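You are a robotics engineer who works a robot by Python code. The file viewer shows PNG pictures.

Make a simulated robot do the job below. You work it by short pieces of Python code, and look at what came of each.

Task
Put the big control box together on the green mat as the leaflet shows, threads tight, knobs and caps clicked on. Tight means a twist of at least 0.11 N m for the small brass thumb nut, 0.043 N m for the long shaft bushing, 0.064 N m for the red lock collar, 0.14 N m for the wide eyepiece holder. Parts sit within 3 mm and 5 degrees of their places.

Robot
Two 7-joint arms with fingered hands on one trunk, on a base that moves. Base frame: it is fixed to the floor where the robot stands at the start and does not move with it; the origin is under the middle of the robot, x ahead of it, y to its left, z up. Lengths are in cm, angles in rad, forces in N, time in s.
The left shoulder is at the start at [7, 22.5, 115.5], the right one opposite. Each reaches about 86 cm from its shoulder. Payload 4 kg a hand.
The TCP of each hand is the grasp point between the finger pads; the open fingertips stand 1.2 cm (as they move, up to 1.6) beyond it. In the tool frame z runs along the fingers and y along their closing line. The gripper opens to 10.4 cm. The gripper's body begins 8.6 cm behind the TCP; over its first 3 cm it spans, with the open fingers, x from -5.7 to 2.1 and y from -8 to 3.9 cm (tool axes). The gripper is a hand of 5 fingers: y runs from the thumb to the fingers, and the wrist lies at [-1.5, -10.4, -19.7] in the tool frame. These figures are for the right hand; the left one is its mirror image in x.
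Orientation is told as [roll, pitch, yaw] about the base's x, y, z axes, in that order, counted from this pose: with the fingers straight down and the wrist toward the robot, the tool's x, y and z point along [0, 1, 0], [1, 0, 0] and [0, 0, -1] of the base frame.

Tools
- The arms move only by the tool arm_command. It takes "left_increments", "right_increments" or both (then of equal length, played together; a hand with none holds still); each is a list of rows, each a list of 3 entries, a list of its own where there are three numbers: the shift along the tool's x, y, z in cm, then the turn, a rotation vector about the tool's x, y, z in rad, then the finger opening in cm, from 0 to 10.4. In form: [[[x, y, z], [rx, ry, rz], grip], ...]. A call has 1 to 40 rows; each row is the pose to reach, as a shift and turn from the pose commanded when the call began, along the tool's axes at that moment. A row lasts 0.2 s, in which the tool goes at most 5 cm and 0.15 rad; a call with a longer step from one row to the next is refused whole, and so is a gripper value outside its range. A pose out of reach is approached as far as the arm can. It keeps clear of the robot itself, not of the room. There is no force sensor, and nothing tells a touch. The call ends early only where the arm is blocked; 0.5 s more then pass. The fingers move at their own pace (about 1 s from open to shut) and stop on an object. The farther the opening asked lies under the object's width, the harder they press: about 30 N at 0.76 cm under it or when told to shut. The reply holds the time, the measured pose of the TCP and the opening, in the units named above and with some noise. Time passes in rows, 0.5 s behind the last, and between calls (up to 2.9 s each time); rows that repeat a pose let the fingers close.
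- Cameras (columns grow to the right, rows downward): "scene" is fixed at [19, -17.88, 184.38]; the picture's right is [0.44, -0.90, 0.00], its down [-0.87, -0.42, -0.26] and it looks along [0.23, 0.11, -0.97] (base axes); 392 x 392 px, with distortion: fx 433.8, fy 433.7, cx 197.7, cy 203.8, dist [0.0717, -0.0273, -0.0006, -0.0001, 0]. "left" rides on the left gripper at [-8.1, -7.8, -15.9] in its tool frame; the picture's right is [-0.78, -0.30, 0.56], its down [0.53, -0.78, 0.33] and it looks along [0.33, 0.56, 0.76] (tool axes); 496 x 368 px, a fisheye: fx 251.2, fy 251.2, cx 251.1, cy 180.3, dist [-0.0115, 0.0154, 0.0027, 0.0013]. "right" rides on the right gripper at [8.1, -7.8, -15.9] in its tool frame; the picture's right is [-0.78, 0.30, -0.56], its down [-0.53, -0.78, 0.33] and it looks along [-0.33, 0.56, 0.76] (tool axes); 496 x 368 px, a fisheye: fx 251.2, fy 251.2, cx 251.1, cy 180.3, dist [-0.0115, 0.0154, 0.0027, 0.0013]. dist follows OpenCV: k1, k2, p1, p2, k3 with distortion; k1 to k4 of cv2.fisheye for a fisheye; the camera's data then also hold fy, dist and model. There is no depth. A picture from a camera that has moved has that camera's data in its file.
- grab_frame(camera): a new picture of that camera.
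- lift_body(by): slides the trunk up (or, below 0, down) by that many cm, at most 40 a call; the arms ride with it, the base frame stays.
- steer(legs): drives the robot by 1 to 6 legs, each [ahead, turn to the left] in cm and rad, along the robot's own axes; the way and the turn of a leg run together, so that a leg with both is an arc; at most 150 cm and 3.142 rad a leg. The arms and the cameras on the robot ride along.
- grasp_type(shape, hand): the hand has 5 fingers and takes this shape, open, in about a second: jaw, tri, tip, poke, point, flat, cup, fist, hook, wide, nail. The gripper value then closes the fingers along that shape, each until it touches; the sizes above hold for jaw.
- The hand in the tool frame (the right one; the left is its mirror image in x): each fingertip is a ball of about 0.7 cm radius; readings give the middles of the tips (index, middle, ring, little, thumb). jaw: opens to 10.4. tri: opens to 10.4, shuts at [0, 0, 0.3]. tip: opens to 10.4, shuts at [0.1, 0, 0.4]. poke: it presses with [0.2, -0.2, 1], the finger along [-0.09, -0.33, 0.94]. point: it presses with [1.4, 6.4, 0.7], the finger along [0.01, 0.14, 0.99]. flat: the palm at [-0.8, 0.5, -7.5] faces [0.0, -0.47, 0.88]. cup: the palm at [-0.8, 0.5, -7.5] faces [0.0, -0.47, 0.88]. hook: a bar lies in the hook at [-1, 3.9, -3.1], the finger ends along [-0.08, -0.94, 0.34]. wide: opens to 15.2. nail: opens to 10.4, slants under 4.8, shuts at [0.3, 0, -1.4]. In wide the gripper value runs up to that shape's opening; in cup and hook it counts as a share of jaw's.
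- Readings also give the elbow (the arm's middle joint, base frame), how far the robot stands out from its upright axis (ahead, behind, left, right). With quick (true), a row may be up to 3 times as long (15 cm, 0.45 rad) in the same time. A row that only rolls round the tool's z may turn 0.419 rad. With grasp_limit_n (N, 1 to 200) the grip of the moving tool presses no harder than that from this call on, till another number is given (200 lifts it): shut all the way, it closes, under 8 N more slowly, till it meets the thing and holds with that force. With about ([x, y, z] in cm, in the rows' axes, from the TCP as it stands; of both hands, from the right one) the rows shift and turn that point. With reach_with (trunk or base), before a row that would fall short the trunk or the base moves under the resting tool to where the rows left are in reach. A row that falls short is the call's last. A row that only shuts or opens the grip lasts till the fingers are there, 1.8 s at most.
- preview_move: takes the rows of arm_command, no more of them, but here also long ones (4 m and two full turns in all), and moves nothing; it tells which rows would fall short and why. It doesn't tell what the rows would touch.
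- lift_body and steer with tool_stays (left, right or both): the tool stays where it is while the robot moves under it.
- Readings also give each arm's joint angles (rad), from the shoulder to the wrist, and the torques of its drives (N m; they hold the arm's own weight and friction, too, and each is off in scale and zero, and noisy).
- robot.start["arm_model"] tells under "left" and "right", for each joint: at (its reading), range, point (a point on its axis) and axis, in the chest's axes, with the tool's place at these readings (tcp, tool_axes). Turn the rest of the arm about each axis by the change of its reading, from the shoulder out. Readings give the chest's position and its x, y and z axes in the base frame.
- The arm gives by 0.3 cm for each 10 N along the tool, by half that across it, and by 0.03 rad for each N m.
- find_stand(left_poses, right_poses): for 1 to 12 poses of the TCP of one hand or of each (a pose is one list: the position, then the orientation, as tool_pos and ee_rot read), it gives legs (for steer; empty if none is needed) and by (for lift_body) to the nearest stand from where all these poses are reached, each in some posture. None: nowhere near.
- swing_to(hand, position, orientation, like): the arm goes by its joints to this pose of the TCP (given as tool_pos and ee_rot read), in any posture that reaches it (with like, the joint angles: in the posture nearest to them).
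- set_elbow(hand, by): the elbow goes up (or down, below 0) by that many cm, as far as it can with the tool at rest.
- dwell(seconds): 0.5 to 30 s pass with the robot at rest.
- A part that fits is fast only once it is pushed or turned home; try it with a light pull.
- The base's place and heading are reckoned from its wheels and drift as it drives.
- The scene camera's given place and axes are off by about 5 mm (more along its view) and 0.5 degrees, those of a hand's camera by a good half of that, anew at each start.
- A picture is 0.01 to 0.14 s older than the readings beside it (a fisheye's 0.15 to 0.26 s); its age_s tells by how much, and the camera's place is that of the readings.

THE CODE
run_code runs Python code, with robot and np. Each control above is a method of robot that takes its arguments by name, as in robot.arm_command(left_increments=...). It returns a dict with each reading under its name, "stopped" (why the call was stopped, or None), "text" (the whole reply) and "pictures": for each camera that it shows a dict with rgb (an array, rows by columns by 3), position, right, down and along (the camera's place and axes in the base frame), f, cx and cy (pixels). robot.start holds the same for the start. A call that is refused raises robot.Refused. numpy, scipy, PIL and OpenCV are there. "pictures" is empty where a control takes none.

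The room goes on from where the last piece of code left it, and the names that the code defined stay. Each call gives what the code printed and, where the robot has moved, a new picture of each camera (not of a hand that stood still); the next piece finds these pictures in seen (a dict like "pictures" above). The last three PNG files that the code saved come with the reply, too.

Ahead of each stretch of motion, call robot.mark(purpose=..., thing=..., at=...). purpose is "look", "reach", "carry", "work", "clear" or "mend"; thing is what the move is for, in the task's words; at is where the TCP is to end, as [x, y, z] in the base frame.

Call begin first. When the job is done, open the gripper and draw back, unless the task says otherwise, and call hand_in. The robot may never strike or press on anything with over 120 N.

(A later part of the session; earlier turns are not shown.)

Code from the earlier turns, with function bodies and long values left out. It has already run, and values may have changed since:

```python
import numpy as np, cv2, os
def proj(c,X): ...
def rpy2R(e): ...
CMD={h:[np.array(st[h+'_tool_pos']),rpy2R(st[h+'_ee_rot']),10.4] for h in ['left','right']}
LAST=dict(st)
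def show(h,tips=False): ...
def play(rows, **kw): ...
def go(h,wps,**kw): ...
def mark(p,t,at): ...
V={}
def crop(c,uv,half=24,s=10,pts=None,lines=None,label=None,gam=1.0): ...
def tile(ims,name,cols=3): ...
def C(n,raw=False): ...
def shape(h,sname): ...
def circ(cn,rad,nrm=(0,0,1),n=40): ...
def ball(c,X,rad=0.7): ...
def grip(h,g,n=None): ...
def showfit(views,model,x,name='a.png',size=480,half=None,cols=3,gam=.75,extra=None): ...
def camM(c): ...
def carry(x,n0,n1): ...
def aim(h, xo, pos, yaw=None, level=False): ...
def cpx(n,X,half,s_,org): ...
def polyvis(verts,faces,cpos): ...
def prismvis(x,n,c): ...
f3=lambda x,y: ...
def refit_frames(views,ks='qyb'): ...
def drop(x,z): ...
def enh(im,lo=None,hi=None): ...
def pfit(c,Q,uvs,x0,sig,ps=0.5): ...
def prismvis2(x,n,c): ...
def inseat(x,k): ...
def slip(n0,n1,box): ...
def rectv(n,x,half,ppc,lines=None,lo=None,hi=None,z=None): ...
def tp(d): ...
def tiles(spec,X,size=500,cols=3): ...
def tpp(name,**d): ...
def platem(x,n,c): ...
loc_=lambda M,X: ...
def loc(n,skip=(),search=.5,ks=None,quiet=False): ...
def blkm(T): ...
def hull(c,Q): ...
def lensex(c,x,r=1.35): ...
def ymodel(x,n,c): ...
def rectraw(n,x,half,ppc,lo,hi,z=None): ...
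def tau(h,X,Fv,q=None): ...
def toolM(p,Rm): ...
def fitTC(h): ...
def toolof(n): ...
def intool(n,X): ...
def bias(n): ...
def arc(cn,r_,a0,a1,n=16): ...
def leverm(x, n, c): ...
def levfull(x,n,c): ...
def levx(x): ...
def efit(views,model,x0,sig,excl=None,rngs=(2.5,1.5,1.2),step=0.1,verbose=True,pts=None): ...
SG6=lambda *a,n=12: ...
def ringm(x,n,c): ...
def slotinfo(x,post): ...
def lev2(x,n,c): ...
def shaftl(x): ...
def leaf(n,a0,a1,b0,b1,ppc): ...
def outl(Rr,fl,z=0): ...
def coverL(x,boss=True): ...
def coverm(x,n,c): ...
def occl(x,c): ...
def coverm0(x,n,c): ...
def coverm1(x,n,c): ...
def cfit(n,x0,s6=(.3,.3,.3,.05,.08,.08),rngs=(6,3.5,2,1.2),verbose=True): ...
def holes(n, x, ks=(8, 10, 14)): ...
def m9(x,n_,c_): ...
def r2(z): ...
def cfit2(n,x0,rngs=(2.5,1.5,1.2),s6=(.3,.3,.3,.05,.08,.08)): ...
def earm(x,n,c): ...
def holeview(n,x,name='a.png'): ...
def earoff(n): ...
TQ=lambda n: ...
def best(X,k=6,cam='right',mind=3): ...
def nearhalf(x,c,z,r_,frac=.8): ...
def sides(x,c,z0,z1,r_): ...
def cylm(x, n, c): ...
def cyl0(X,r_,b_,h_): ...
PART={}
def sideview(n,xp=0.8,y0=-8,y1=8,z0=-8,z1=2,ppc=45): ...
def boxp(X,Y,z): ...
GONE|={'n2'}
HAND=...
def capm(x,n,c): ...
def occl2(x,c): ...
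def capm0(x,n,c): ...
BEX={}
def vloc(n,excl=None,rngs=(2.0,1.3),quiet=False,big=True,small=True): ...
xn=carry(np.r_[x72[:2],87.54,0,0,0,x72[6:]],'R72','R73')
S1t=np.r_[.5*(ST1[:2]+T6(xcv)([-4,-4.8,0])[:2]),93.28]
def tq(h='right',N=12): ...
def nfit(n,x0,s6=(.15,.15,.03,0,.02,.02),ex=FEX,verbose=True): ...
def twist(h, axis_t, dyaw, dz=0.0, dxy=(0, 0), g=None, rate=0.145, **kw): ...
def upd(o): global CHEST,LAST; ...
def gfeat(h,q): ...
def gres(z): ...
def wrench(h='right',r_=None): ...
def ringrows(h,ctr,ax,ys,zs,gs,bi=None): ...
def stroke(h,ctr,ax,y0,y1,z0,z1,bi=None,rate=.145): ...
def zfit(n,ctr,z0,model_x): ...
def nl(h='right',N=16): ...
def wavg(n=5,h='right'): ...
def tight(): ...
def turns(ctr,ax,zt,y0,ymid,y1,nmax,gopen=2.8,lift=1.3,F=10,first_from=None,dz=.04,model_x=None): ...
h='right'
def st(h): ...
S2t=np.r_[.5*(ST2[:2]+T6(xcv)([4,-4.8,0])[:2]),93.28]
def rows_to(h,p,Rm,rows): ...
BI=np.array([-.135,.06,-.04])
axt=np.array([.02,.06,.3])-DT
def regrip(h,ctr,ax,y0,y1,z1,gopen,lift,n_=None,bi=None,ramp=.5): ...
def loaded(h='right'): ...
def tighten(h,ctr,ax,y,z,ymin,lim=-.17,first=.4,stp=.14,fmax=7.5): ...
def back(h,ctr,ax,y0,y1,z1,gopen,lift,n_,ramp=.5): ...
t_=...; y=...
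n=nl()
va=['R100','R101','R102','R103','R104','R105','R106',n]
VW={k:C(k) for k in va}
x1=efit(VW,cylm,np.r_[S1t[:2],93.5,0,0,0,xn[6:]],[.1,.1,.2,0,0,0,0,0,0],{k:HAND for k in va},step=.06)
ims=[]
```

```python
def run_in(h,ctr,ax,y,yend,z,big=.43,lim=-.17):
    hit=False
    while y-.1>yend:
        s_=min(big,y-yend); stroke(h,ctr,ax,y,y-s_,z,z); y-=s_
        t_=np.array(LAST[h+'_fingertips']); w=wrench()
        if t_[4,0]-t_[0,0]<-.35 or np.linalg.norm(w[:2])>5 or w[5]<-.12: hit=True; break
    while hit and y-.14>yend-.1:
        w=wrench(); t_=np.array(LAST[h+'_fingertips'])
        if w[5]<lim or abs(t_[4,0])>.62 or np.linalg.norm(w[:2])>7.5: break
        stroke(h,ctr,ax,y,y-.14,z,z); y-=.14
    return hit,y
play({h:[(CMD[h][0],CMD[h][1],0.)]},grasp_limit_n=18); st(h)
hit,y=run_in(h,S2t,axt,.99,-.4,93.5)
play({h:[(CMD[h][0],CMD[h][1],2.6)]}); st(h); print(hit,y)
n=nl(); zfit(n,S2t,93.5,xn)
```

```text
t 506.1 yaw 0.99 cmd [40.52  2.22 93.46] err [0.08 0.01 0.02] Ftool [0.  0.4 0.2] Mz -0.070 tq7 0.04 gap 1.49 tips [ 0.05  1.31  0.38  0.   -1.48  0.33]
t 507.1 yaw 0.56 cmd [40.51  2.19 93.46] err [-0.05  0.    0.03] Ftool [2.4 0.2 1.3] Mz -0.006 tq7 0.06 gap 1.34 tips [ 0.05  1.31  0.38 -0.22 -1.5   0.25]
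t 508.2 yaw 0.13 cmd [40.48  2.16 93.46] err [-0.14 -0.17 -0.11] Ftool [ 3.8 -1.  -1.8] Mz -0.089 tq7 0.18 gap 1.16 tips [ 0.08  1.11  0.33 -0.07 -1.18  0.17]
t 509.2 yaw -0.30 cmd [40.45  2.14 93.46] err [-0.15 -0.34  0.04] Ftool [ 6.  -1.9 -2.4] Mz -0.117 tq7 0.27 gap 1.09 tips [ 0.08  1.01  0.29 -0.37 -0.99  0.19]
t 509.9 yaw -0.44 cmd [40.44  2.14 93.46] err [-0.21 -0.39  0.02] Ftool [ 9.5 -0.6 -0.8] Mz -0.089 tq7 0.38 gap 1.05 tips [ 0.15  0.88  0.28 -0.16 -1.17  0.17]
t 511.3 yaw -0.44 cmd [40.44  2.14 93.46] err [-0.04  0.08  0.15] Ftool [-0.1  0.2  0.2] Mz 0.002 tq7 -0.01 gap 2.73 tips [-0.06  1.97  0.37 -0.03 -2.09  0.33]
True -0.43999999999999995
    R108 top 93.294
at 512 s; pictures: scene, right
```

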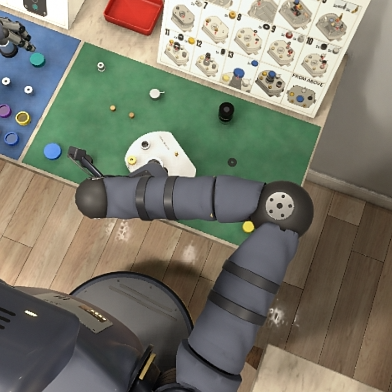

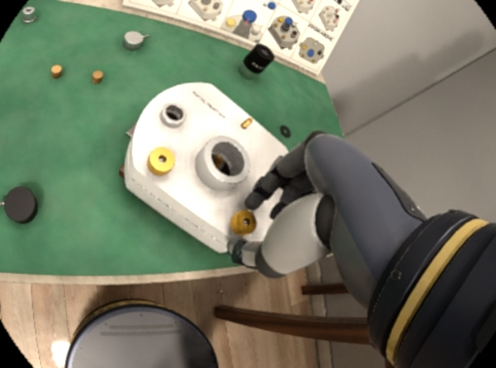

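```python
back(h,S2t,axt,-.44,2.8,93.5,2.7,1.0,20)
y=2.8
stroke(h,S2t,axt,y,y-.35,93.5,93.5); y-=.35
while y>1.1:
    w=wrench(); t_=np.array(LAST[h+'_fingertips'])
    if w[5]<-.17 or abs(t_[4,0])>.62 or np.linalg.norm(w[:2])>7.5: break
    s_=.14 if (t_[4,0]-t_[0,0]<-.3 or w[5]<-.08) else .3
    stroke(h,S2t,axt,y,y-s_,93.5,93.5); y-=s_
play({h:[(CMD[h][0],CMD[h][1],2.7)]}); st(h)
n=nl(); zfit(n,S2t,93.5,xn)
tile([crop(C(n),(245,222),30,10,gam=.8,label=n)],'a.png',2)
```

```text
t 518.3 yaw 2.80 cmd [40.41  2.31 93.46] err [-0.04 -0.03 -0.05] Ftool [ 1.3  0.  -0.3] Mz 0.041 tq7 0.0 gap 1.53 tips [ 0.    1.42  0.43  0.02 -1.49  0.26]
t 519.4 yaw 2.45 cmd [40.44  2.32 93.46] err [-0.11 -0.16 -0.06] Ftool [-1.7 -0.2 -1.5] Mz -0.022 tq7 -0.06 gap 1.52 tips [ 0.12  1.3   0.3  -0.24 -1.53  0.16]
t 520.1 yaw 2.31 cmd [40.45  2.31 93.46] err [-0.12 -0.13 -0.08] Ftool [-2.  -0.9 -0.7] Mz -0.016 tq7 -0.08 gap 1.48 tips [ 0.12  1.3   0.3  -0.24 -1.53  0.16]
t 520.7 yaw 2.17 cmd [40.46  2.31 93.46] err [-0.1  -0.12 -0.05] Ftool [-1.1 -2.6 -1.9] Mz -0.130 tq7 0.02 gap 1.48 tips [ 0.12  1.3   0.3  -0.18 -1.52  0.16]
t 521.3 yaw 2.03 cmd [40.47  2.3  93.46] err [0.45 0.06 0.01] Ftool [ 8.5 -1.6 -1.2] Mz -0.063 tq7 0.33 gap 1.41 tips [-0.03  1.26  0.34  0.18 -1.34  0.21]
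t 522.8 yaw 2.03 cmd [40.47  2.3  93.46] err [ 0.01 -0.07  0.08] Ftool [-0.   0.6  0.8] Mz 0.028 tq7 -0.03 gap 2.85 tips [ 0.03  1.96  0.44  0.01 -2.22  0.28]
    R109 top 93.527
at 523 s; pictures: scene, right, a.png
```

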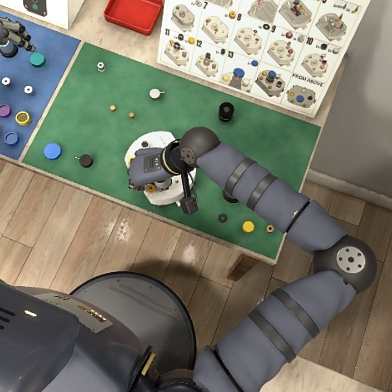

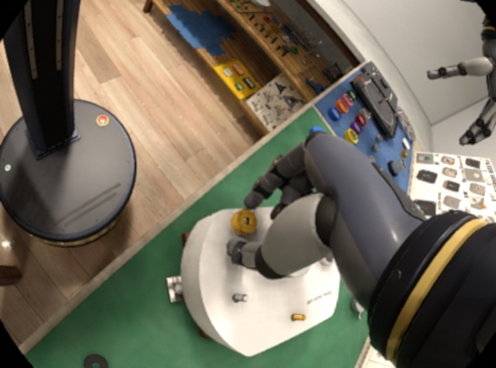

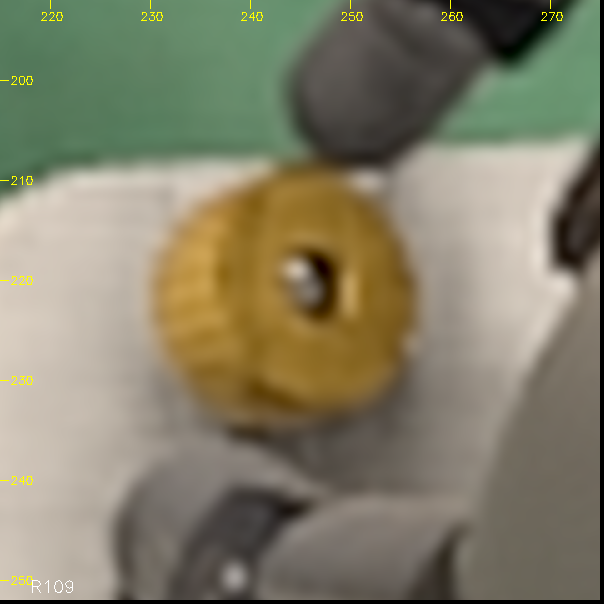

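```python
print(intool(n,np.r_[S2t[:2],93.5]), intool(n,zfit(n,S2t,93.5,xn)[:3]))
back(h,S2t,axt,2.03,2.8,93.5,2.7,0.,22)
y=2.8; ms=[]
stroke(h,S2t,axt,y,y-.42,93.5,93.5); y-=.42; ms.append(wrench()[5])
while y>1.5:
    w=wrench(); t_=np.array(LAST[h+'_fingertips'])
    if np.mean(ms[-2:])<-.16 or abs(t_[4,0])>.65 or np.linalg.norm(w[:2])>7: break
    stroke(h,S2t,axt,y,y-.08,93.5,93.5); y-=.08; ms.append(wrench()[5])
play({h:[(CMD[h][0],CMD[h][1],2.7)]}); st(h)
```

```text
R109 top 93.525
[-0.027  0.044  0.056] [0.026 0.108 0.031]
t 526.1 yaw 2.80 cmd [40.41  2.31 93.46] err [-0.19 -0.    0.04] Ftool [ 0.  -1.   0.3] Mz -0.032 tq7 0.0 gap 1.72 tips [ 0.09  1.31  0.43  0.13 -1.65  0.15]
t 527.2 yaw 2.38 cmd [40.44  2.31 93.46] err [-0.24  0.04  0.04] Ftool [-3.4 -2.  -2.4] Mz -0.078 tq7 -0.09 gap 1.39 tips [ 0.26  1.15  0.43 -0.48 -1.47  0.16]
t 527.8 yaw 2.30 cmd [40.45  2.31 93.46] err [-0.33 -0.1   0.04] Ftool [-2.9 -1.5 -0.3] Mz -0.182 tq7 0.0 gap 1.38 tips [ 0.26  1.15  0.43 -0.16 -1.54  0.33]
t 528.5 yaw 2.22 cmd [40.46  2.31 93.46] err [-0.69 -0.01  0.07] Ftool [ -7.  -11.3  -3. ] Mz -0.110 tq7 -0.29 gap 1.23 tips [ 0.13  0.74  0.29  1.07  0.21 -0.42]
t 530.5 yaw 2.22 cmd [40.46  2.31 93.46] err [-0.15 -0.19  0.07] Ftool [-0.2  0.9  1.8] Mz -0.050 tq7 0.02 gap 2.94 tips [ 0.    2.09  0.39  0.01 -2.19  0.35]
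at 531 s; pictures: scene, right
```

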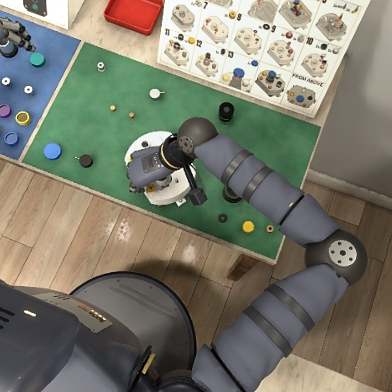

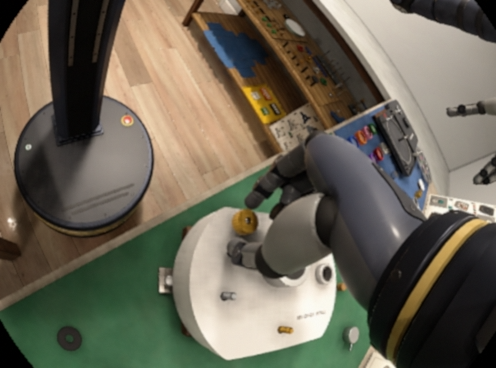

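```python
BEX['nut2']=(S2t,1.0,92.1,93.55)
p0=CMD[h][0].copy()
mark('clear','brass thumb nut',p0+[1,-1,4.5])
go(h,[(p0+[0,0,2.5],None,3.0,1.5),(p0+[2,-2.5,4.5],[0,0,2.0],None)])
X=PART['w1'][:3]
mark('reach','washer',X)
shape(h,'nail')
go(h,[([53,-7.5,97],[0,0,1.3],4.5),(X+[0,0,6],[0,0,1.0],3.2),(X+[0,0,2.2],None,3.2,2)]); show(h,True)
GONE|={'w1'}
n=nl(); loc(n)
xw1=efit({n:C(n)},cylm,PART['w1'],[.2,.2,0,0,0,0,0,0,0],{n:[]},step=.06); print(bias(n),intool(n,xw1[:3]))
c=C(n); M=toolof(n); tl=[(M@np.r_[t_,1])[:3] for t_ in np.array(LAST['right_fingertips'])[[0,4]]]
tile([crop(c,(255,220),60,6,gam=.7,label=n,lines=[ball(c,t_) for t_ in tl]+[(l_,1) for l_ in cylm(xw1,'',c)]),sideview(n,.3)],'a.png',2)
```

```text
right t 532.5 pos [42.54 -0.18 97.96] rpy [-0.003, -0.001, 1.997] gap 3.06 | err [0.081 0.01  0.   ] [ 2 -2 -3] q [ 1.696  0.541 -1.653  1.789  2.157 -1.08  -0.888] chest [  0.15  -0.   115.21] 
right t 533.4 pos [42.53 -0.18 97.96] rpy [-0.003, 0.001, 1.997] gap 9.58 | err [0.071 0.01  0.   ] [ 0 -3 -3] q [ 1.696  0.541 -1.653  1.789  2.157 -1.08  -0.888] chest [  0.14  -0.01 115.21] 
   tips [[0.04, 5.71, 0.29], [-0.78, -0.46, -4.68], [-2.51, -0.66, -5.6], [-3.68, -0.8, -6.29], [-0.02, -5.94, 0.28]]
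right t 536.2 pos [ 56.85 -10.94  88.5 ] rpy [0.003, -0.004, 0.998] gap 3.08 | err [ 0.077 -0.18   0.079] [ 5  0 -2] q [ 1.695  0.719 -1.963  1.67   1.719 -0.607 -0.127] chest [  0.16   0.01 115.21] 
right t 536.2 pos [ 56.85 -10.94  88.5 ] rpy [0.003, -0.004, 0.998] gap 3.08 | err [ 0.077 -0.18   0.079] [ 5  0 -2] q [ 1.695  0.719 -1.963  1.67   1.719 -0.607 -0.127] chest [  0.16   0.01 115.21] 
   tips [[0.36, 2.15, -1.44], [-0.9, -0.27, -4.79], [-2.51, -0.66, -5.6], [-3.57, -0.75, -6.25], [0.22, -2.27, -1.63]]
R110 feats 14 view corr [ 0.001 -0.104  0.079] [-1.304  0.453  1.371] rms 0.13
fit [ 56.745 -10.717  86.221   0.      0.      0.      1.108   0.299   0.   ] 
  sd [0.006 0.006 0.    0.    0.    0.    0.    0.    0.   ] rms 0.42 n 147
[-0.034  0.245 -0.081] [0.208 0.197 2.282]
at 537 s; pictures: scene, right, a.png
```

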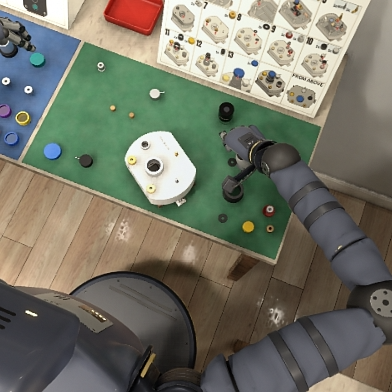

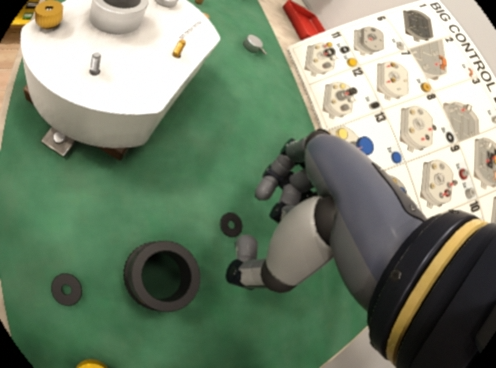

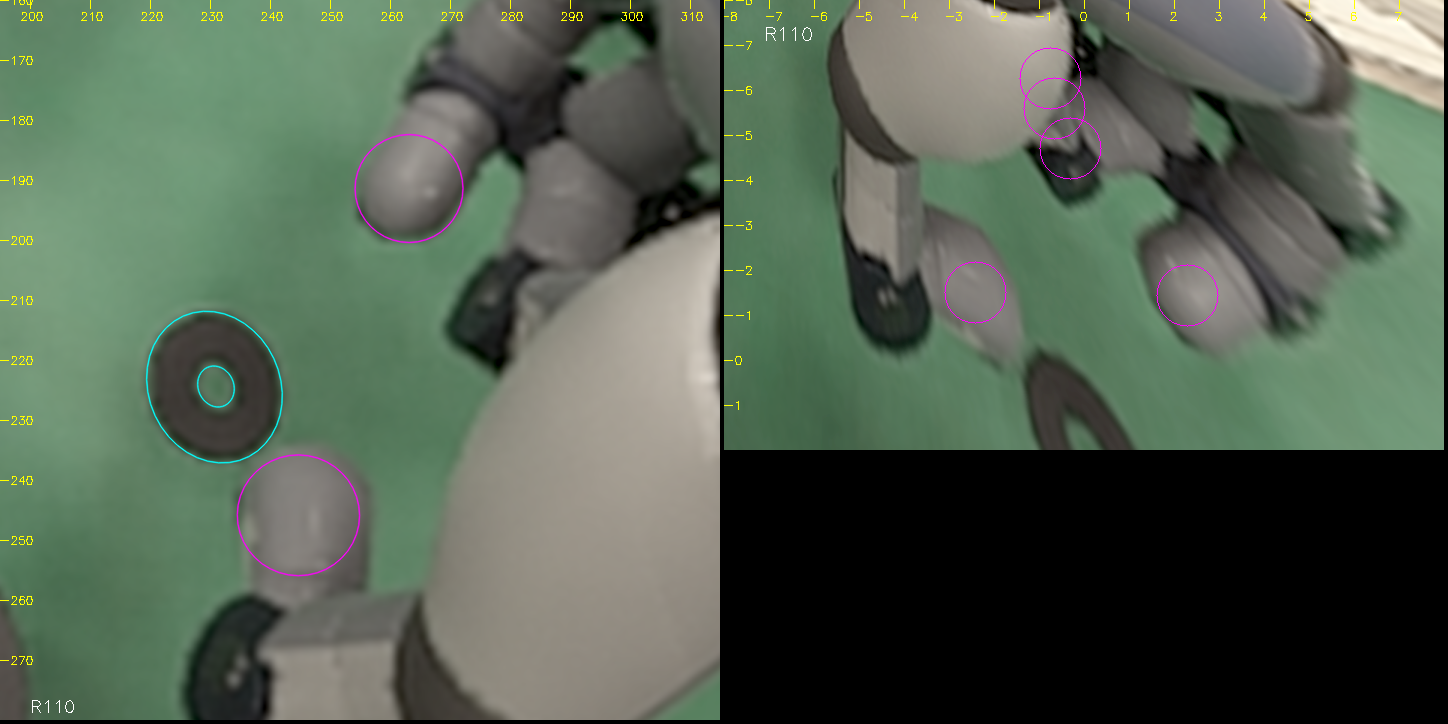

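```python
tt=np.array(LAST['right_fingertips'])[[0,4]].mean(0); it=intool(n,xw1[:3])
pg=CMD[h][0]+CMD[h][1]@[it[0]-tt[0],it[1]-tt[1],it[2]+.07]   # TCP at the mat's level
print(pg)
go(h,[(pg+[0,0,.6],None,None,.9),(pg,None,None,.3)]); st(h)
for k in range(6):
    if wrench()[2]<-2: break
    play({h:[(CMD[h][0]-[0,0,.2],CMD[h][1],3.2)]}); st(h)
n=nl(); loc(n)
xw1=efit({n:C(n)},cylm,xw1,[.2,.2,0,0,0,0,0,0,0],{n:[]},step=.06); print(bias(n),intool(n,xw1[:3]))
c=C(n); M=toolof(n); tl=[(M@np.r_[t_,1])[:3] for t_ in np.array(LAST['right_fingertips'])[[0,4]]]
tile([crop(c,(255,220),45,9,gam=.7,label=n,lines=[ball(c,t_) for t_ in tl]+[(l_,1) for l_ in cylm(xw1,'',c)])],'a.png',2)
```

```text
[ 56.937 -10.572  86.069]
right t 537.8 pos [ 56.83 -10.77  86.07] rpy [0.003, -0.004, 0.998] gap 3.14 | err [-0.107 -0.198  0.001] [ 5  0 -2] q [ 1.646  0.702 -1.97   1.646  1.688 -0.569 -0.126] chest [  0.14  -0.01 115.23] 
t 537.8 yaw 1.00 cmd [ 56.94 -10.57  86.07] err [-0.11 -0.2   0.  ] Ftool [-0.5  1.3  1.7] Mz 0.059 tq7 -0.08 gap 3.14 tips [ 0.21  2.31 -1.26  0.26 -2.41 -1.49]
t 538.3 yaw 1.00 cmd [ 56.94 -10.57  85.87] err [-0.1   0.03  0.03] Ftool [-0.4  1.   1.2] Mz -0.000 tq7 -0.03 gap 3.14 tips [ 0.21  2.31 -1.26  0.26 -2.41 -1.49]
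t 538.9 yaw 1.00 cmd [ 56.94 -10.57  85.67] err [0.   0.01 0.06] Ftool [-0.6  0.8  1.2] Mz -0.010 tq7 -0.03 gap 3.14 tips [ 0.21  2.31 -1.26  0.26 -2.41 -1.49]
t 539.4 yaw 1.00 cmd [ 56.94 -10.57  85.47] err [-0.11 -0.12  0.1 ] Ftool [-0.2 -0.1  1.5] Mz 0.026 tq7 -0.06 gap 3.18 tips [ 0.24  2.31 -1.44  0.26 -2.41 -1.49]
t 539.9 yaw 1.00 cmd [ 56.94 -10.57  85.27] err [-0.09 -0.11  0.25] Ftool [-0.2  1.   4.7] Mz -0.003 tq7 -0.05 gap 3.2 tips [ 0.24  2.31 -1.44  0.26 -2.41 -1.49]
R111 feats 14 view corr [-0.015 -0.072  0.017] [-1.086  0.176  2.191] rms 0.1
fit [ 56.785 -10.707  86.221   0.      0.      0.      1.108   0.299   0.   ] 
  sd [0.006 0.005 0.    0.    0.    0.    0.    0.    0.   ] rms 0.48 n 147
[-0.022  0.174 -0.247] [ 0.168 -0.059 -0.705]
at 540 s; pictures: scene, right, a.png
```

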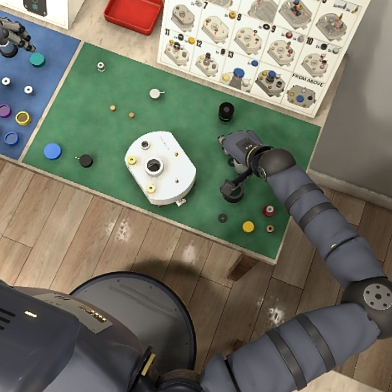

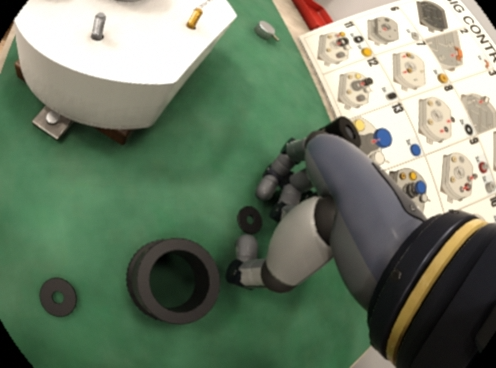

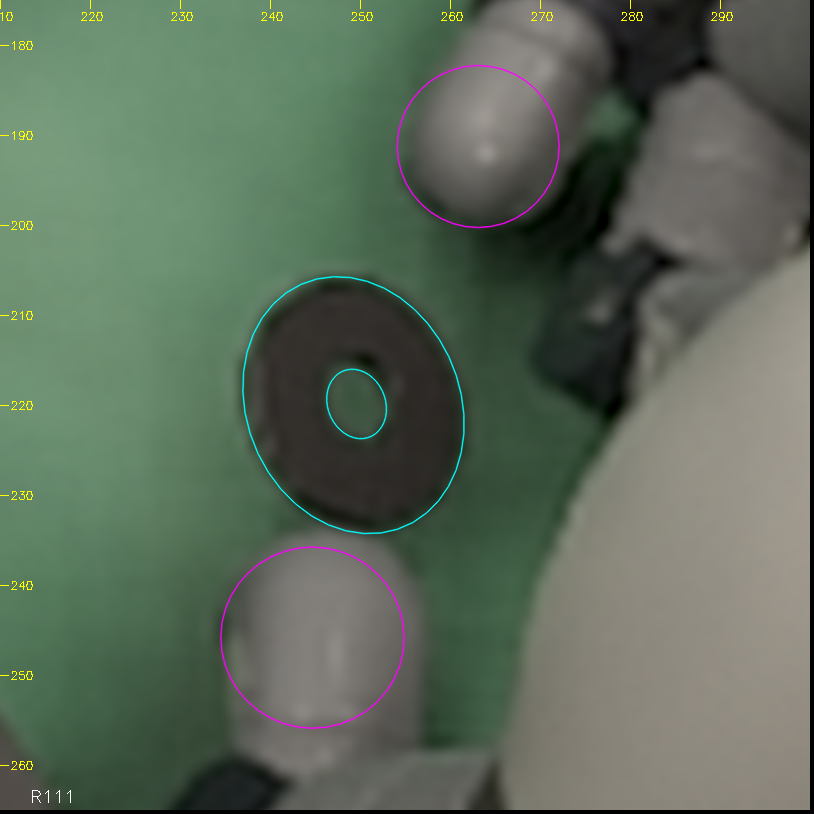

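```python
grip(h,0,5)
na=nl(); st(h)
mark('carry','washer',[50.5,1.0,92.3])
p0=CMD[h][0].copy()
go(h,[(p0+[0,0,3.2],None,None,.8)])
nb=nl(); st(h)
ims=[]
for k in (na,nb):
    c=C(k); M=toolof(k); tl=[(M@np.r_[t_,1])[:3] for t_ in np.array(V[k]['read']['right_fingertips'])[[0,4]]]
    ims.append(crop(c,(255,220),34,9,gam=.7,label=k,lines=[ball(c,t_) for t_ in tl]))
tile(ims,'a.png',2)
```

```text
right t 541.1 pos [ 57.08 -10.47  85.54] rpy [0.004, -0.008, 0.998] gap 2.36 | err [0.143 0.102 0.271] [ 9 -1 -2] q [ 1.63   0.698 -1.97   1.637  1.679 -0.557 -0.127] chest [ -0.02   0.04 115.26] 
   tips [[0.29, 1.69, -1.37], [-0.89, -0.31, -4.7], [-2.51, -0.66, -5.6], [-3.57, -0.75, -6.25], [0.18, -1.92, -1.51]]
t 541.6 yaw 1.00 cmd [ 56.94 -10.57  85.27] err [-0.02 -0.02  0.16] Ftool [-0.2  0.6  4.8] Mz -0.027 tq7 -0.04 gap 1.7 tips [ 0.24  1.5  -1.45  0.25 -1.76 -1.49]
right t 542.9 pos [ 56.83 -10.63  88.49] rpy [0.002, -0.002, 0.998] gap 1.49 | err [-0.107 -0.058  0.021] [ 3  1 -2] q [ 1.679  0.714 -1.951  1.663  1.707 -0.609 -0.124] chest [  0.04  -0.03 115.58] 
t 543.4 yaw 1.00 cmd [ 56.94 -10.57  88.47] err [-0.06  0.   -0.02] Ftool [ 0.  -0.8 -1. ] Mz -0.020 tq7 0.0 gap 1.49 tips [ 0.26  1.42 -1.29  0.23 -1.66 -1.41]
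at 543 s; pictures: scene, right, a.png
```

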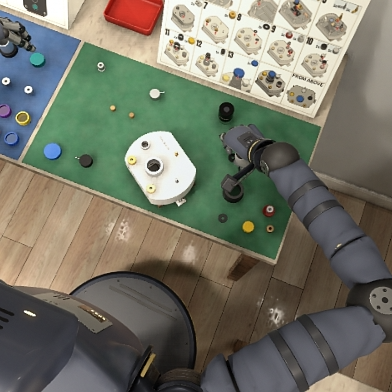

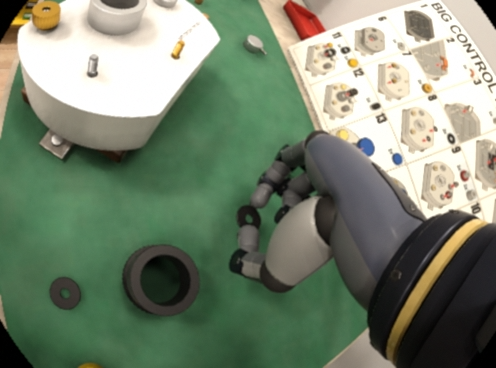

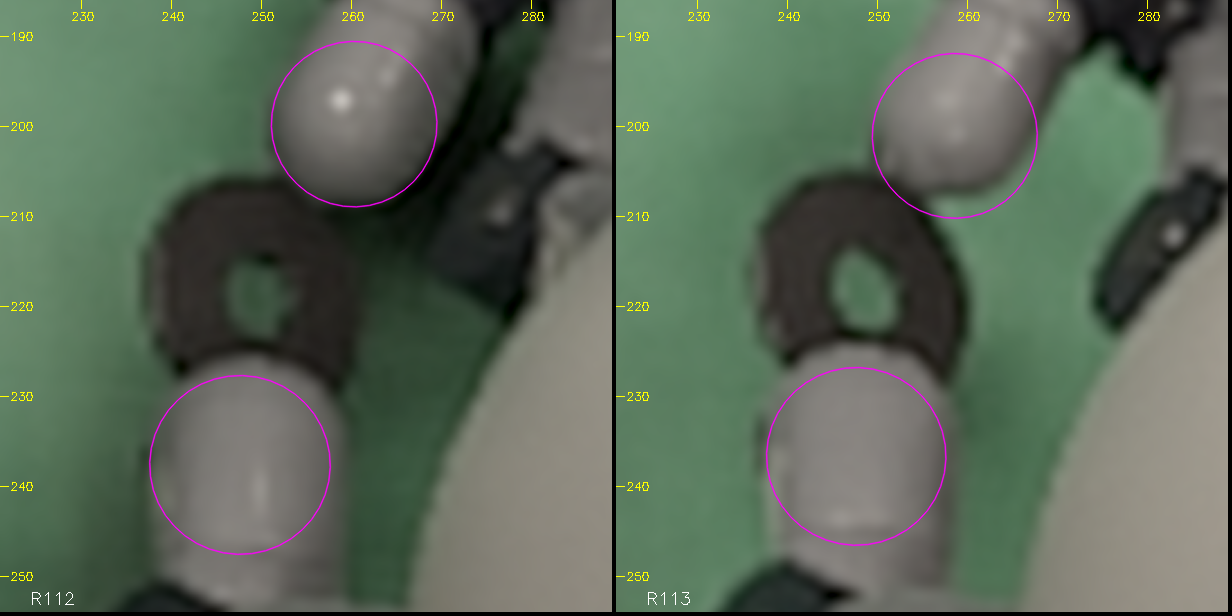

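```python
def ballex(n,pad=1.0):
    c=C(n); M=toolof(n); out=[]
    for t_ in np.array(V[n]['read']['right_fingertips'])[[0,4]]:
        q=proj(c,ball(c,(M@np.r_[t_,1])[:3],.7+.1*pad)); out.append(q)
    return out
WEX=[[(238,229),(241,225),(245,223),(251,223),(256,226),(260,231),(260,260),(238,260)],[(249,203),(255,208.5),(262,209),(270,200),(260,185),(250,190)]]
def wfit(n,x0,s6=(.15,.15,.05,0,.15,.15),ex=None):
    x=efit({n:C(n)},cylm,x0,np.r_[s6,0,.03,0],{n:WEX if ex is None else ex},step=.04,verbose=False,rngs=(2,1.3,1.1)); print(n,x[:8],'tool',intool(n,x[:3])); return x
loc(na); loc(nb)
xa=wfit(na,np.r_[xw1[:3],1.0,0,0,xw1[6:]],s6=(.15,.15,.03,0,.05,.05))
xb=wfit(nb,carry(xa,na,nb))
showfit({na:C(na)},cylm,xa,size=500,gam=.6); showfit({nb:C(nb)},cylm,xb,'b.png',size=500,gam=.6)
# the shafts' tops as the cover holds them
for nm,X,vv in [('W',boxp(0,4.4,93.35),['R70','R74','R91','R100','R104','R109','R110']),('B',boxp(5.41,1.01,93.35),['R70','R74','R91','R100','R96','R109','R110'])]:
    ims=ims if nm=='B' else []
    for k in vv:
        c=C(k); ims.append(crop(c,proj(c,X-[0,0,.5]),11,8.5,lines=[circ(X,.24),(circ(X-[0,0,1.22],.31),1)],label=k,gam=1.0))
tile(ims,'c.png',7)
```

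```text
R112 feats 14 view corr [-0.017 -0.088  0.023] [-0.964  0.656  2.022] rms 0.13
R113 feats 14 view corr [-0.008 -0.008 -0.027] [-1.717  0.118  1.494] rms 0.09
R112 [ 56.821 -10.607  86.216   1.     -0.011  -0.018   1.108   0.292] tool [ 0.198 -0.036 -0.694]
R113 [ 56.738 -10.597  89.146   1.001   0.014   0.008   1.108   0.306] tool [ 0.262 -0.004 -0.667]
at 543 s; pictures: a.png, b.png, c.png
```

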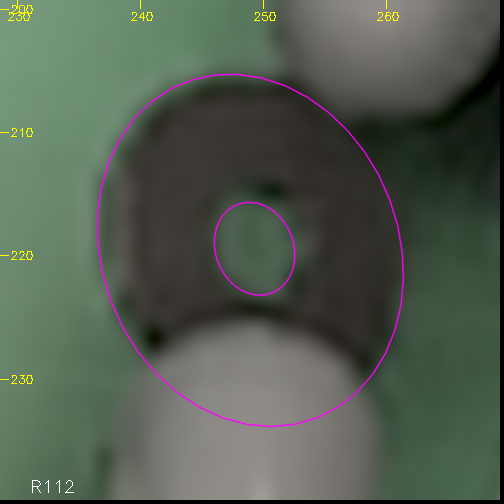

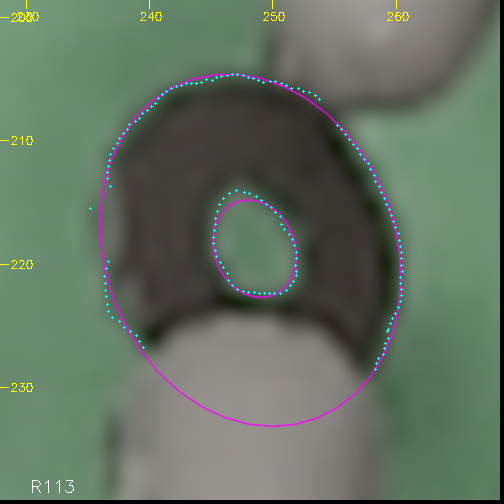

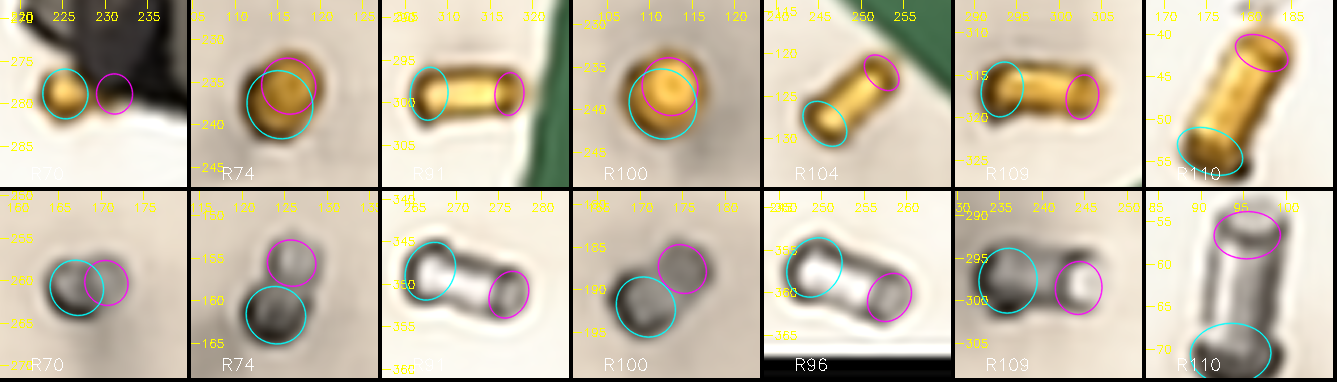

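```python
SWt=boxp(0,4.4,93.4)+[0,-.02,0]; SBt=boxp(5.41,1.01,93.4)+[.0,0,0]
xb[4:6]=0
pt,Rt=aim(h,xb,SWt+[0,0,.9],None)
go(h,[(np.array([56,-8.5,93]),None,None,2.5),(pt+[1.5,-2,1.0],None,None,2.5),(pt,None,None,1.0)])
n=nl(); vloc(n); st(h)
x_=wfit(n,carry(xb,nb,n),s6=(.15,.15,.02,0,.1,.1)); print(x_[:3]-SWt,carry(xb,nb,n)[:3]-SWt)
c=C(n); tile([crop(c,(243,221),24,16,lines=cylm(x_,'',c)+[(circ(SWt,.24),1),(circ(SWt-[0,0,1.27],.31),1)],gam=.8)],'a.png')
```

```text
right t 545.8 pos [50.72  0.93 93.6 ] rpy [0.0, -0.002, 0.998] gap 1.49 | err [ 0.01  -0.08  -0.023] [ 2 -1 -2] q [ 1.843  0.494 -1.972  1.857  1.443 -0.642  0.468] chest [  0.09   0.1  115.5 ] 
R114 vloc 399 0 [-0.064 -0.08   0.002] [ 2.059 -3.123  1.463] rms 0.3
t 546.3 yaw 1.00 cmd [50.71  1.01 93.62] err [ 0.02 -0.12 -0.  ] Ftool [-0.1 -0.8 -0.6] Mz 0.028 tq7 -0.04 gap 1.49 tips [ 0.26  1.42 -1.29  0.23 -1.66 -1.41]
R114 [50.489  0.909 94.283  1.003  0.038  0.005  1.108  0.328] tool [ 0.252 -0.004 -0.659]
[-0.022 -0.075  0.883] [-0.03  -0.069  0.891]
at 546 s; pictures: scene, right, a.png
```

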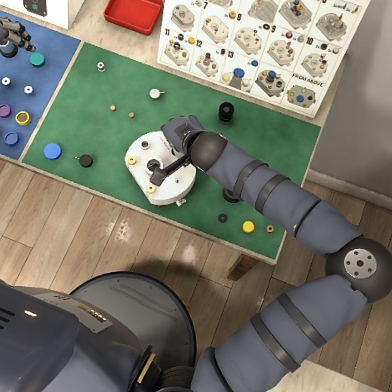

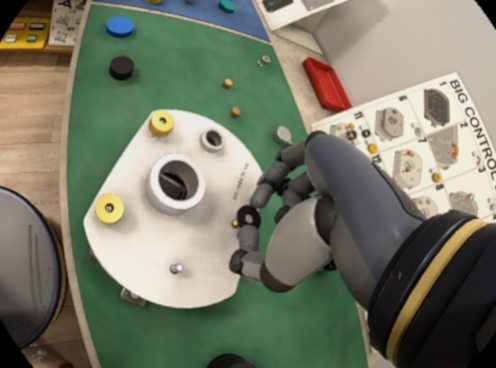

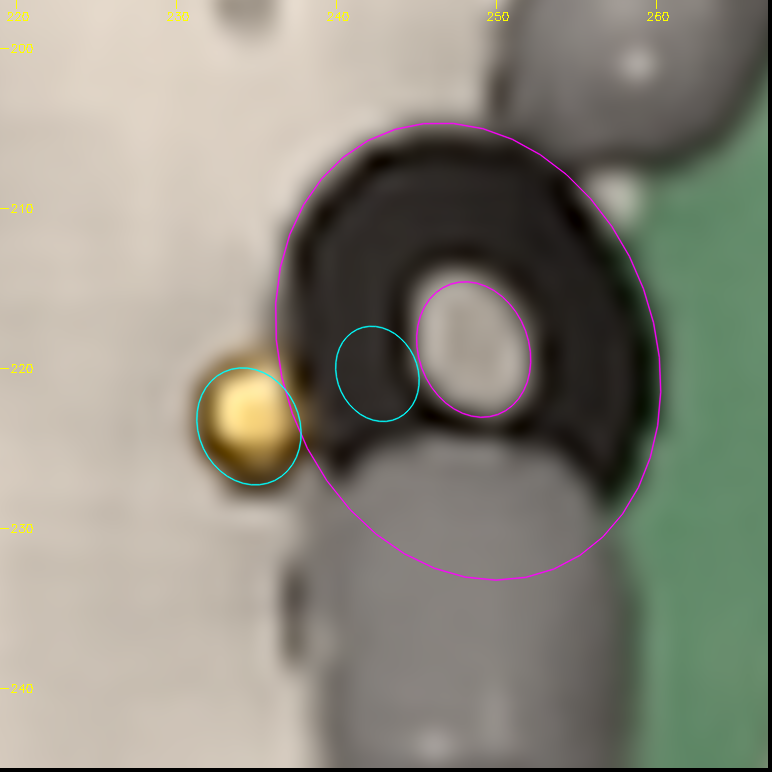

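```python
p0=CMD[h][0].copy()
go(h,[(p0+[.01,.05,-.4],None,None,.4),(p0+[.01,.05,-.75],None,None,.2)])
n0=n; n=nl(); vloc(n); st(h)
x_=wfit(n,carry(x_,n0,n),s6=(.15,.15,.02,0,.1,.1)); print(x_[:3]-SWt)
c=C(n); tile([crop(c,(246,220),16,20,lines=cylm(x_,'',c)+[(circ(SWt,.24),1)],gam=.8),crop(c,(246,220),16,20,gam=.8)],'a.png')
```

```text
right t 547.5 pos [50.71  0.94 92.82] rpy [0.002, -0.002, 0.998] gap 1.49 | err [-0.01  -0.12  -0.053] [ 3  1 -2] q [ 1.827  0.49  -1.977  1.852  1.422 -0.632  0.476] chest [  0.08   0.07 115.5 ] 
R115 vloc 397 0 [0.003 0.011 0.088] [-0.596 -0.858  1.53 ] rms 0.3
t 548.0 yaw 1.00 cmd [50.72  1.06 92.87] err [-0.01 -0.11 -0.06] Ftool [-0.   0.1  0.2] Mz 0.021 tq7 -0.04 gap 1.51 tips [ 0.25  1.41 -1.3   0.25 -1.69 -1.39]
R115 [50.525  0.905 93.517  1.003  0.034 -0.163  1.108  0.305] tool [ 0.218 -0.091 -0.659]
[ 0.014 -0.08   0.117]
at 548 s; pictures: scene, right, a.png
```

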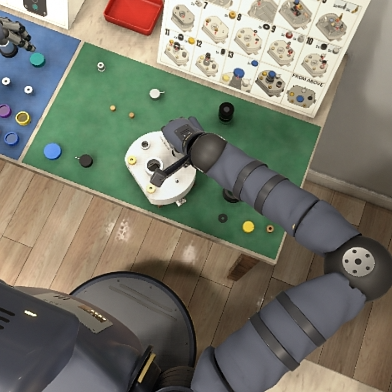

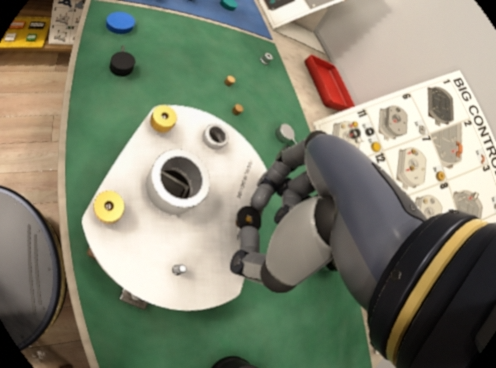

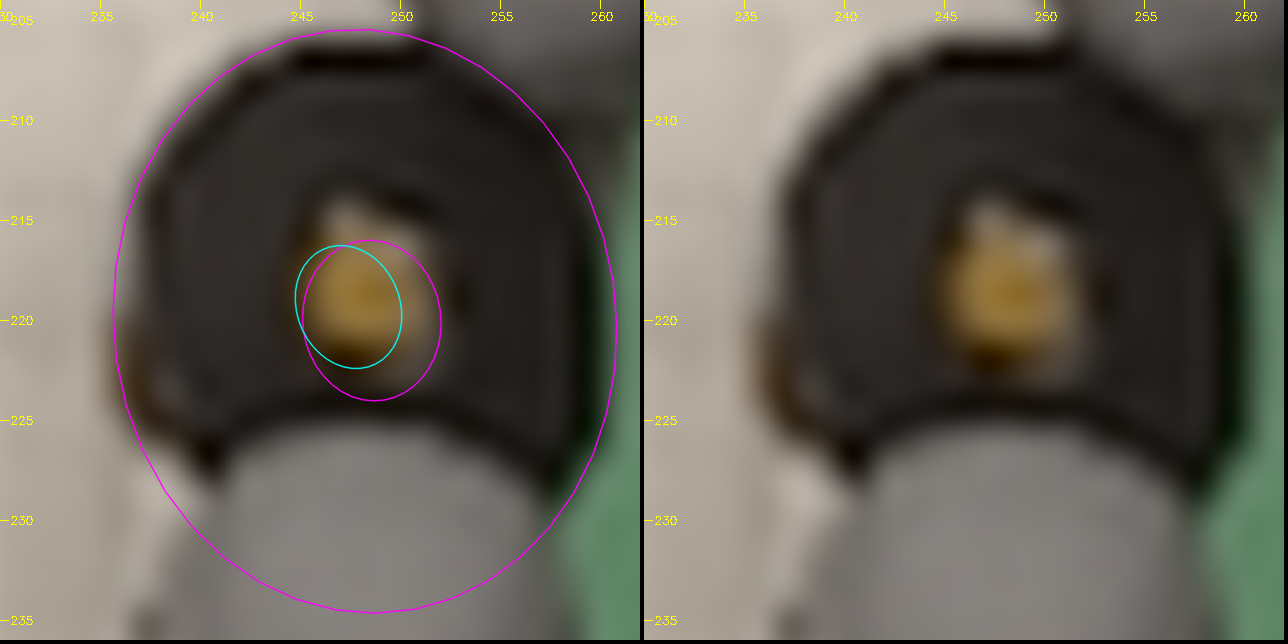

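```python
p0=CMD[h][0].copy()
go(h,[(p0+[.01,.03,-.4],None,None,.15),(p0+[.01,.03,-1.1],None,None,.25)])
n0=n; n=nl(); vloc(n); st(h)
c=C(n); tile([crop(c,(246,220),22,16,lines=[(circ(SWt,.24),1)],gam=.8)],'a.png')
```

```text
right t 549.5 pos [50.7   1.03 91.89] rpy [0.002, -0.004, 0.998] gap 1.52 | err [-0.03  -0.06   0.117] [ 4  0 -2] q [ 1.806  0.485 -1.984  1.845  1.391 -0.621  0.492] chest [  0.07   0.07 115.51] 
R116 vloc 390 0 [ 0.037 -0.008  0.041] [ 0.532 -0.194  2.239] rms 0.32
t 550.1 yaw 1.00 cmd [50.73  1.09 91.77] err [-0.04 -0.05  0.12] Ftool [-0.3  0.8  1.2] Mz -0.013 tq7 -0.02 gap 1.52 tips [ 0.25  1.41 -1.3   0.25 -1.69 -1.39]
at 550 s; pictures: scene, right, a.png
```

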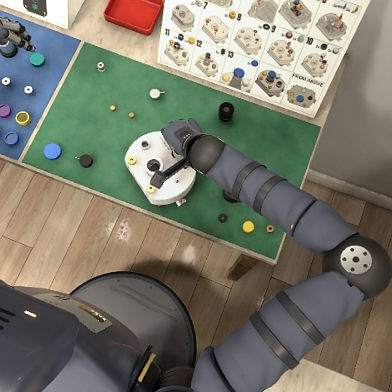

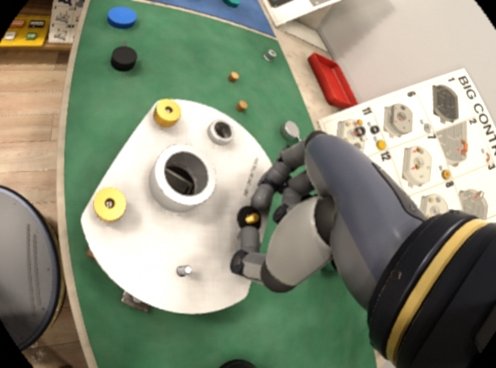

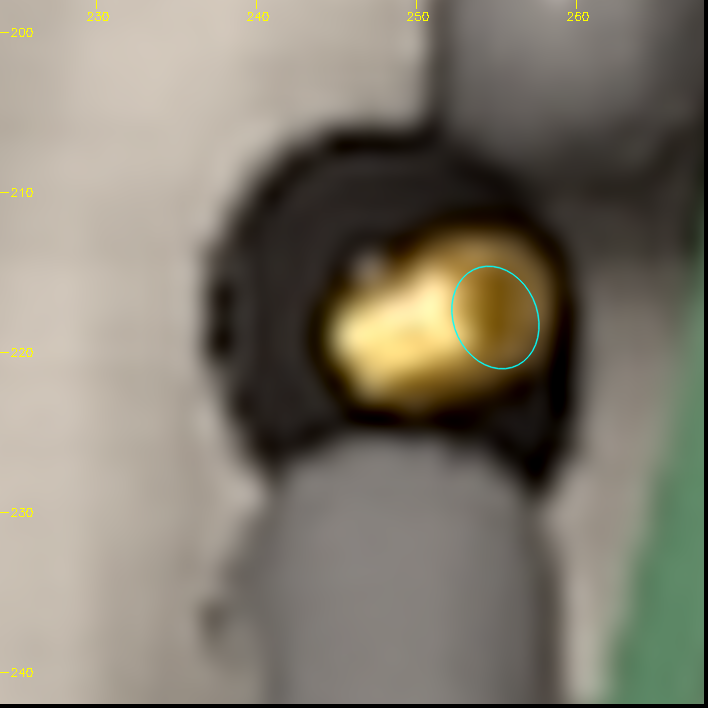

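```python
p0=CMD[h][0].copy()
mark('clear','washer',p0+[0,0,3])
go(h,[(p0,None,3.0),(p0+[0,0,3],None,3.2,1.0)])
n=nl(); vloc(n); nW=n
X=PART['w2'][:3]
mark('reach','washer',X-[0,0,.7])
Rk=rpy2R([0,0,2.4]); pg=X-Rk@[.25,-.05,0]+[-.13,.17,0]
go(h,[([47.5,-6.5,95.5],[0,0,1.7],3.2,3),(pg+[0,0,6],Rk,3.2,3),(pg+[0,0,1.2],None,3.2,2)])
GONE|={'w2'}
n=nl(); loc(n); vloc(n)
xw2=efit({n:C(n)},cylm,PART['w2'],[.2,.2,0,0,0,0,0,0,0],{n:[]},step=.06); print(bias(n),intool(n,xw2[:3])); st(h)
c=C(n); c0=C(nW)
tile([crop(c0,proj(c0,SWt-[0,0,1]),22,12,gam=.8,lines=[circ(np.r_[SWt[:2],92.22],1.11)]),crop(c,(255,220),44,6,gam=.7,label=n,lines=[(l_,1) for l_ in cylm(xw2,'',c)])],'a.png',2)
```

```text
right t 552.2 pos [50.72  1.08 94.87] rpy [0.0, -0.002, 0.998] gap 3.15 | err [-0.01  -0.01   0.097] [ 2 -1 -2] q [ 1.85   0.501 -1.944  1.854  1.473 -0.668  0.447] chest [  0.08   0.08 115.5 ] 
R117 vloc 406 0 [ 0.045 -0.008 -0.067] [ 0.573 -0.478  1.902] rms 0.25
right t 556.3 pos [ 43.16 -14.28  87.32] rpy [0.001, 0.004, 2.396] gap 3.15 | err [-0.087 -0.038 -0.111] [-3 -2 -4] q [ 1.496  0.754 -1.717  1.682  2.149 -1.353 -1.593] chest [  0.08   0.07 115.49] 
R118 feats 1 view corr [-0.089 -0.008 -0.029] [-0.009 -2.493  0.724] rms 0.09
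R118 vloc 60 1 [-0.095 -0.017 -0.121] [ 1.134 -0.183  0.342] rms 0.26
fit [ 43.224 -14.634  86.231   0.      0.      0.      1.113   0.3     0.   ] 
  sd [0.005 0.006 0.    0.    0.    0.    0.    0.    0.   ] rms 0.4 n 146
[-0.247  0.276 -0.046] [0.265 0.125 1.246]
t 556.8 yaw 2.40 cmd [ 43.25 -14.24  87.43] err [-0.07 -0.02 -0.11] Ftool [0.1 0.3 0.9] Mz 0.006 tq7 -0.02 gap 3.15 tips [ 0.19  2.32 -1.24  0.22 -2.42 -1.52]
at 557 s; pictures: scene, right, a.png
```

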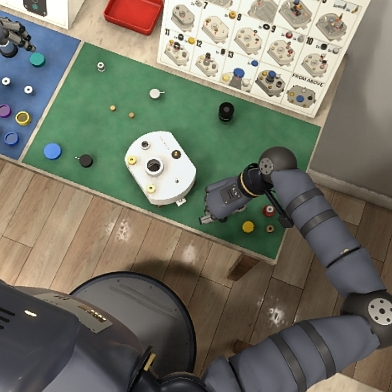

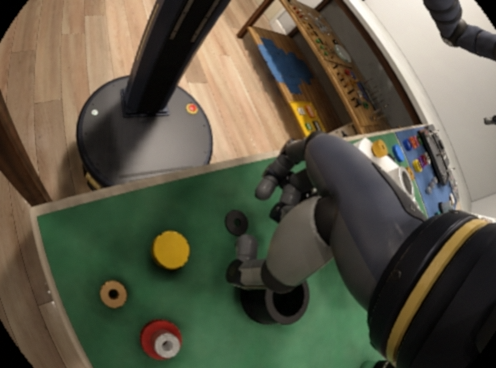

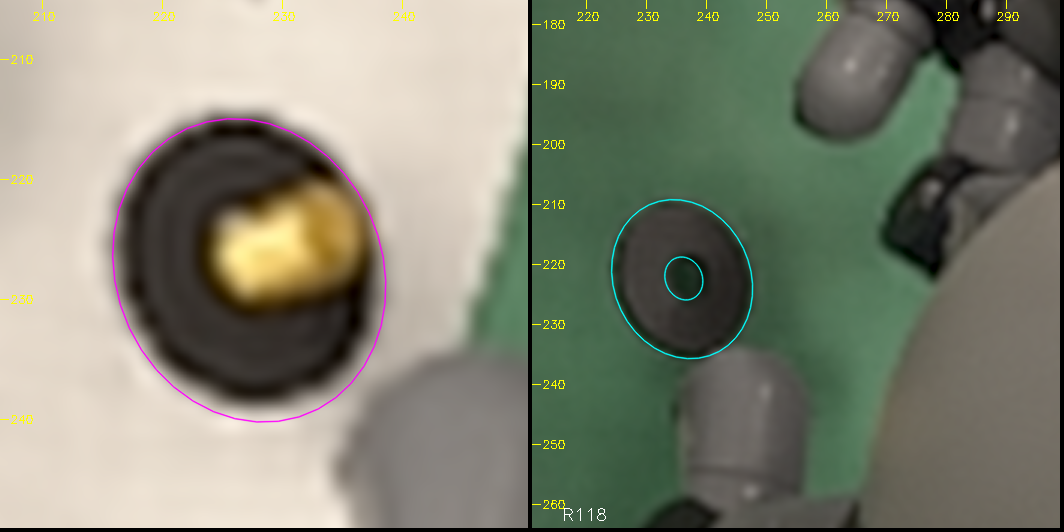

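```python
BEX['wW']=(SWt,1.1,92.1,93.45)
it=intool(n,xw2[:3]); pg=CMD[h][0]+CMD[h][1]@[it[0]-.23,it[1]+.05,0]; pg[2]=85.3
go(h,[(pg+[0,0,.8],None,None,.7),(pg,None,None,.27)]); st(h)
if wrench()[2]>-2.5: play({h:[(CMD[h][0]-[0,0,.15],CMD[h][1],3.2)]}); st(h)
grip(h,0,5)
na=nl(); st(h)
mark('carry','washer',SBt-[0,0,1.1])
p0=CMD[h][0].copy()
go(h,[(p0+[0,0,4],None,None,.8)])
nb=nl(); st(h)
xa=wfit(na,np.r_[xw2[:3],2.4,0,0,xw2[6:]],s6=(.15,.15,.03,0,.05,.05))
xb=wfit(nb,carry(xa,na,nb))
tile([crop(C(k),(250,220),24,12,gam=.6,label=k,lines=cylm(x,'',C(k))) for k,x in ((na,xa),(nb,xb))],'a.png',2)
```

```text
right t 558.0 pos [ 43.   -14.17  85.59] rpy [-0.001, 0.002, 2.396] gap 3.2 | err [-0.094 -0.02   0.29 ] [-1 -2 -4] q [ 1.454  0.745 -1.723  1.669  2.122 -1.326 -1.611] chest [  0.04   0.09 115.5 ] 
t 558.0 yaw 2.40 cmd [ 43.09 -14.15  85.3 ] err [-0.09 -0.02  0.29] Ftool [-0.4 -0.8  4.2] Mz 0.025 tq7 -0.09 gap 3.2 tips [ 0.22  2.32 -1.41  0.22 -2.42 -1.52]
right t 559.3 pos [ 43.05 -14.17  85.56] rpy [-0.001, 0.002, 2.396] gap 1.71 | err [-0.044 -0.02   0.26 ] [-1 -2 -4] q [ 1.454  0.745 -1.721  1.667  2.124 -1.326 -1.614] chest [  0.07   0.09 115.48] 
   tips [[0.27, 1.56, -1.42], [-0.8, -0.33, -4.87], [-2.46, -0.68, -5.69], [-3.63, -0.85, -6.3], [0.33, -1.72, -1.49]]
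t 559.8 yaw 2.40 cmd [ 43.09 -14.15  85.3 ] err [-0.04 -0.01  0.32] Ftool [ 0.5 -0.3  5.3] Mz 0.015 tq7 -0.07 gap 1.59 tips [ 0.27  1.56 -1.42  0.33 -1.72 -1.49]
right t 561.3 pos [ 43.1  -14.26  89.35] rpy [-0.001, 0.002, 2.396] gap 1.54 | err [ 0.006 -0.11   0.05 ] [-1 -2 -4] q [ 1.517  0.761 -1.696  1.696  2.164 -1.375 -1.573] chest [  0.13   0.03 115.58] 
t 561.8 yaw 2.40 cmd [ 43.09 -14.15  89.3 ] err [-0.   -0.09  0.05] Ftool [-0.1  0.4  0.8] Mz 0.014 tq7 -0.02 gap 1.54 tips [ 0.22  1.52 -1.25  0.33 -1.72 -1.49]
R119 [ 43.125 -14.649  86.224   2.4     0.017   0.027   1.113   0.308] tool [ 0.285  0.016 -0.664]
R120 [ 43.103 -14.612  90.009   2.399   0.019   0.031   1.113   0.322] tool [ 0.291  0.029 -0.644]
at 562 s; pictures: scene, right, a.png
```

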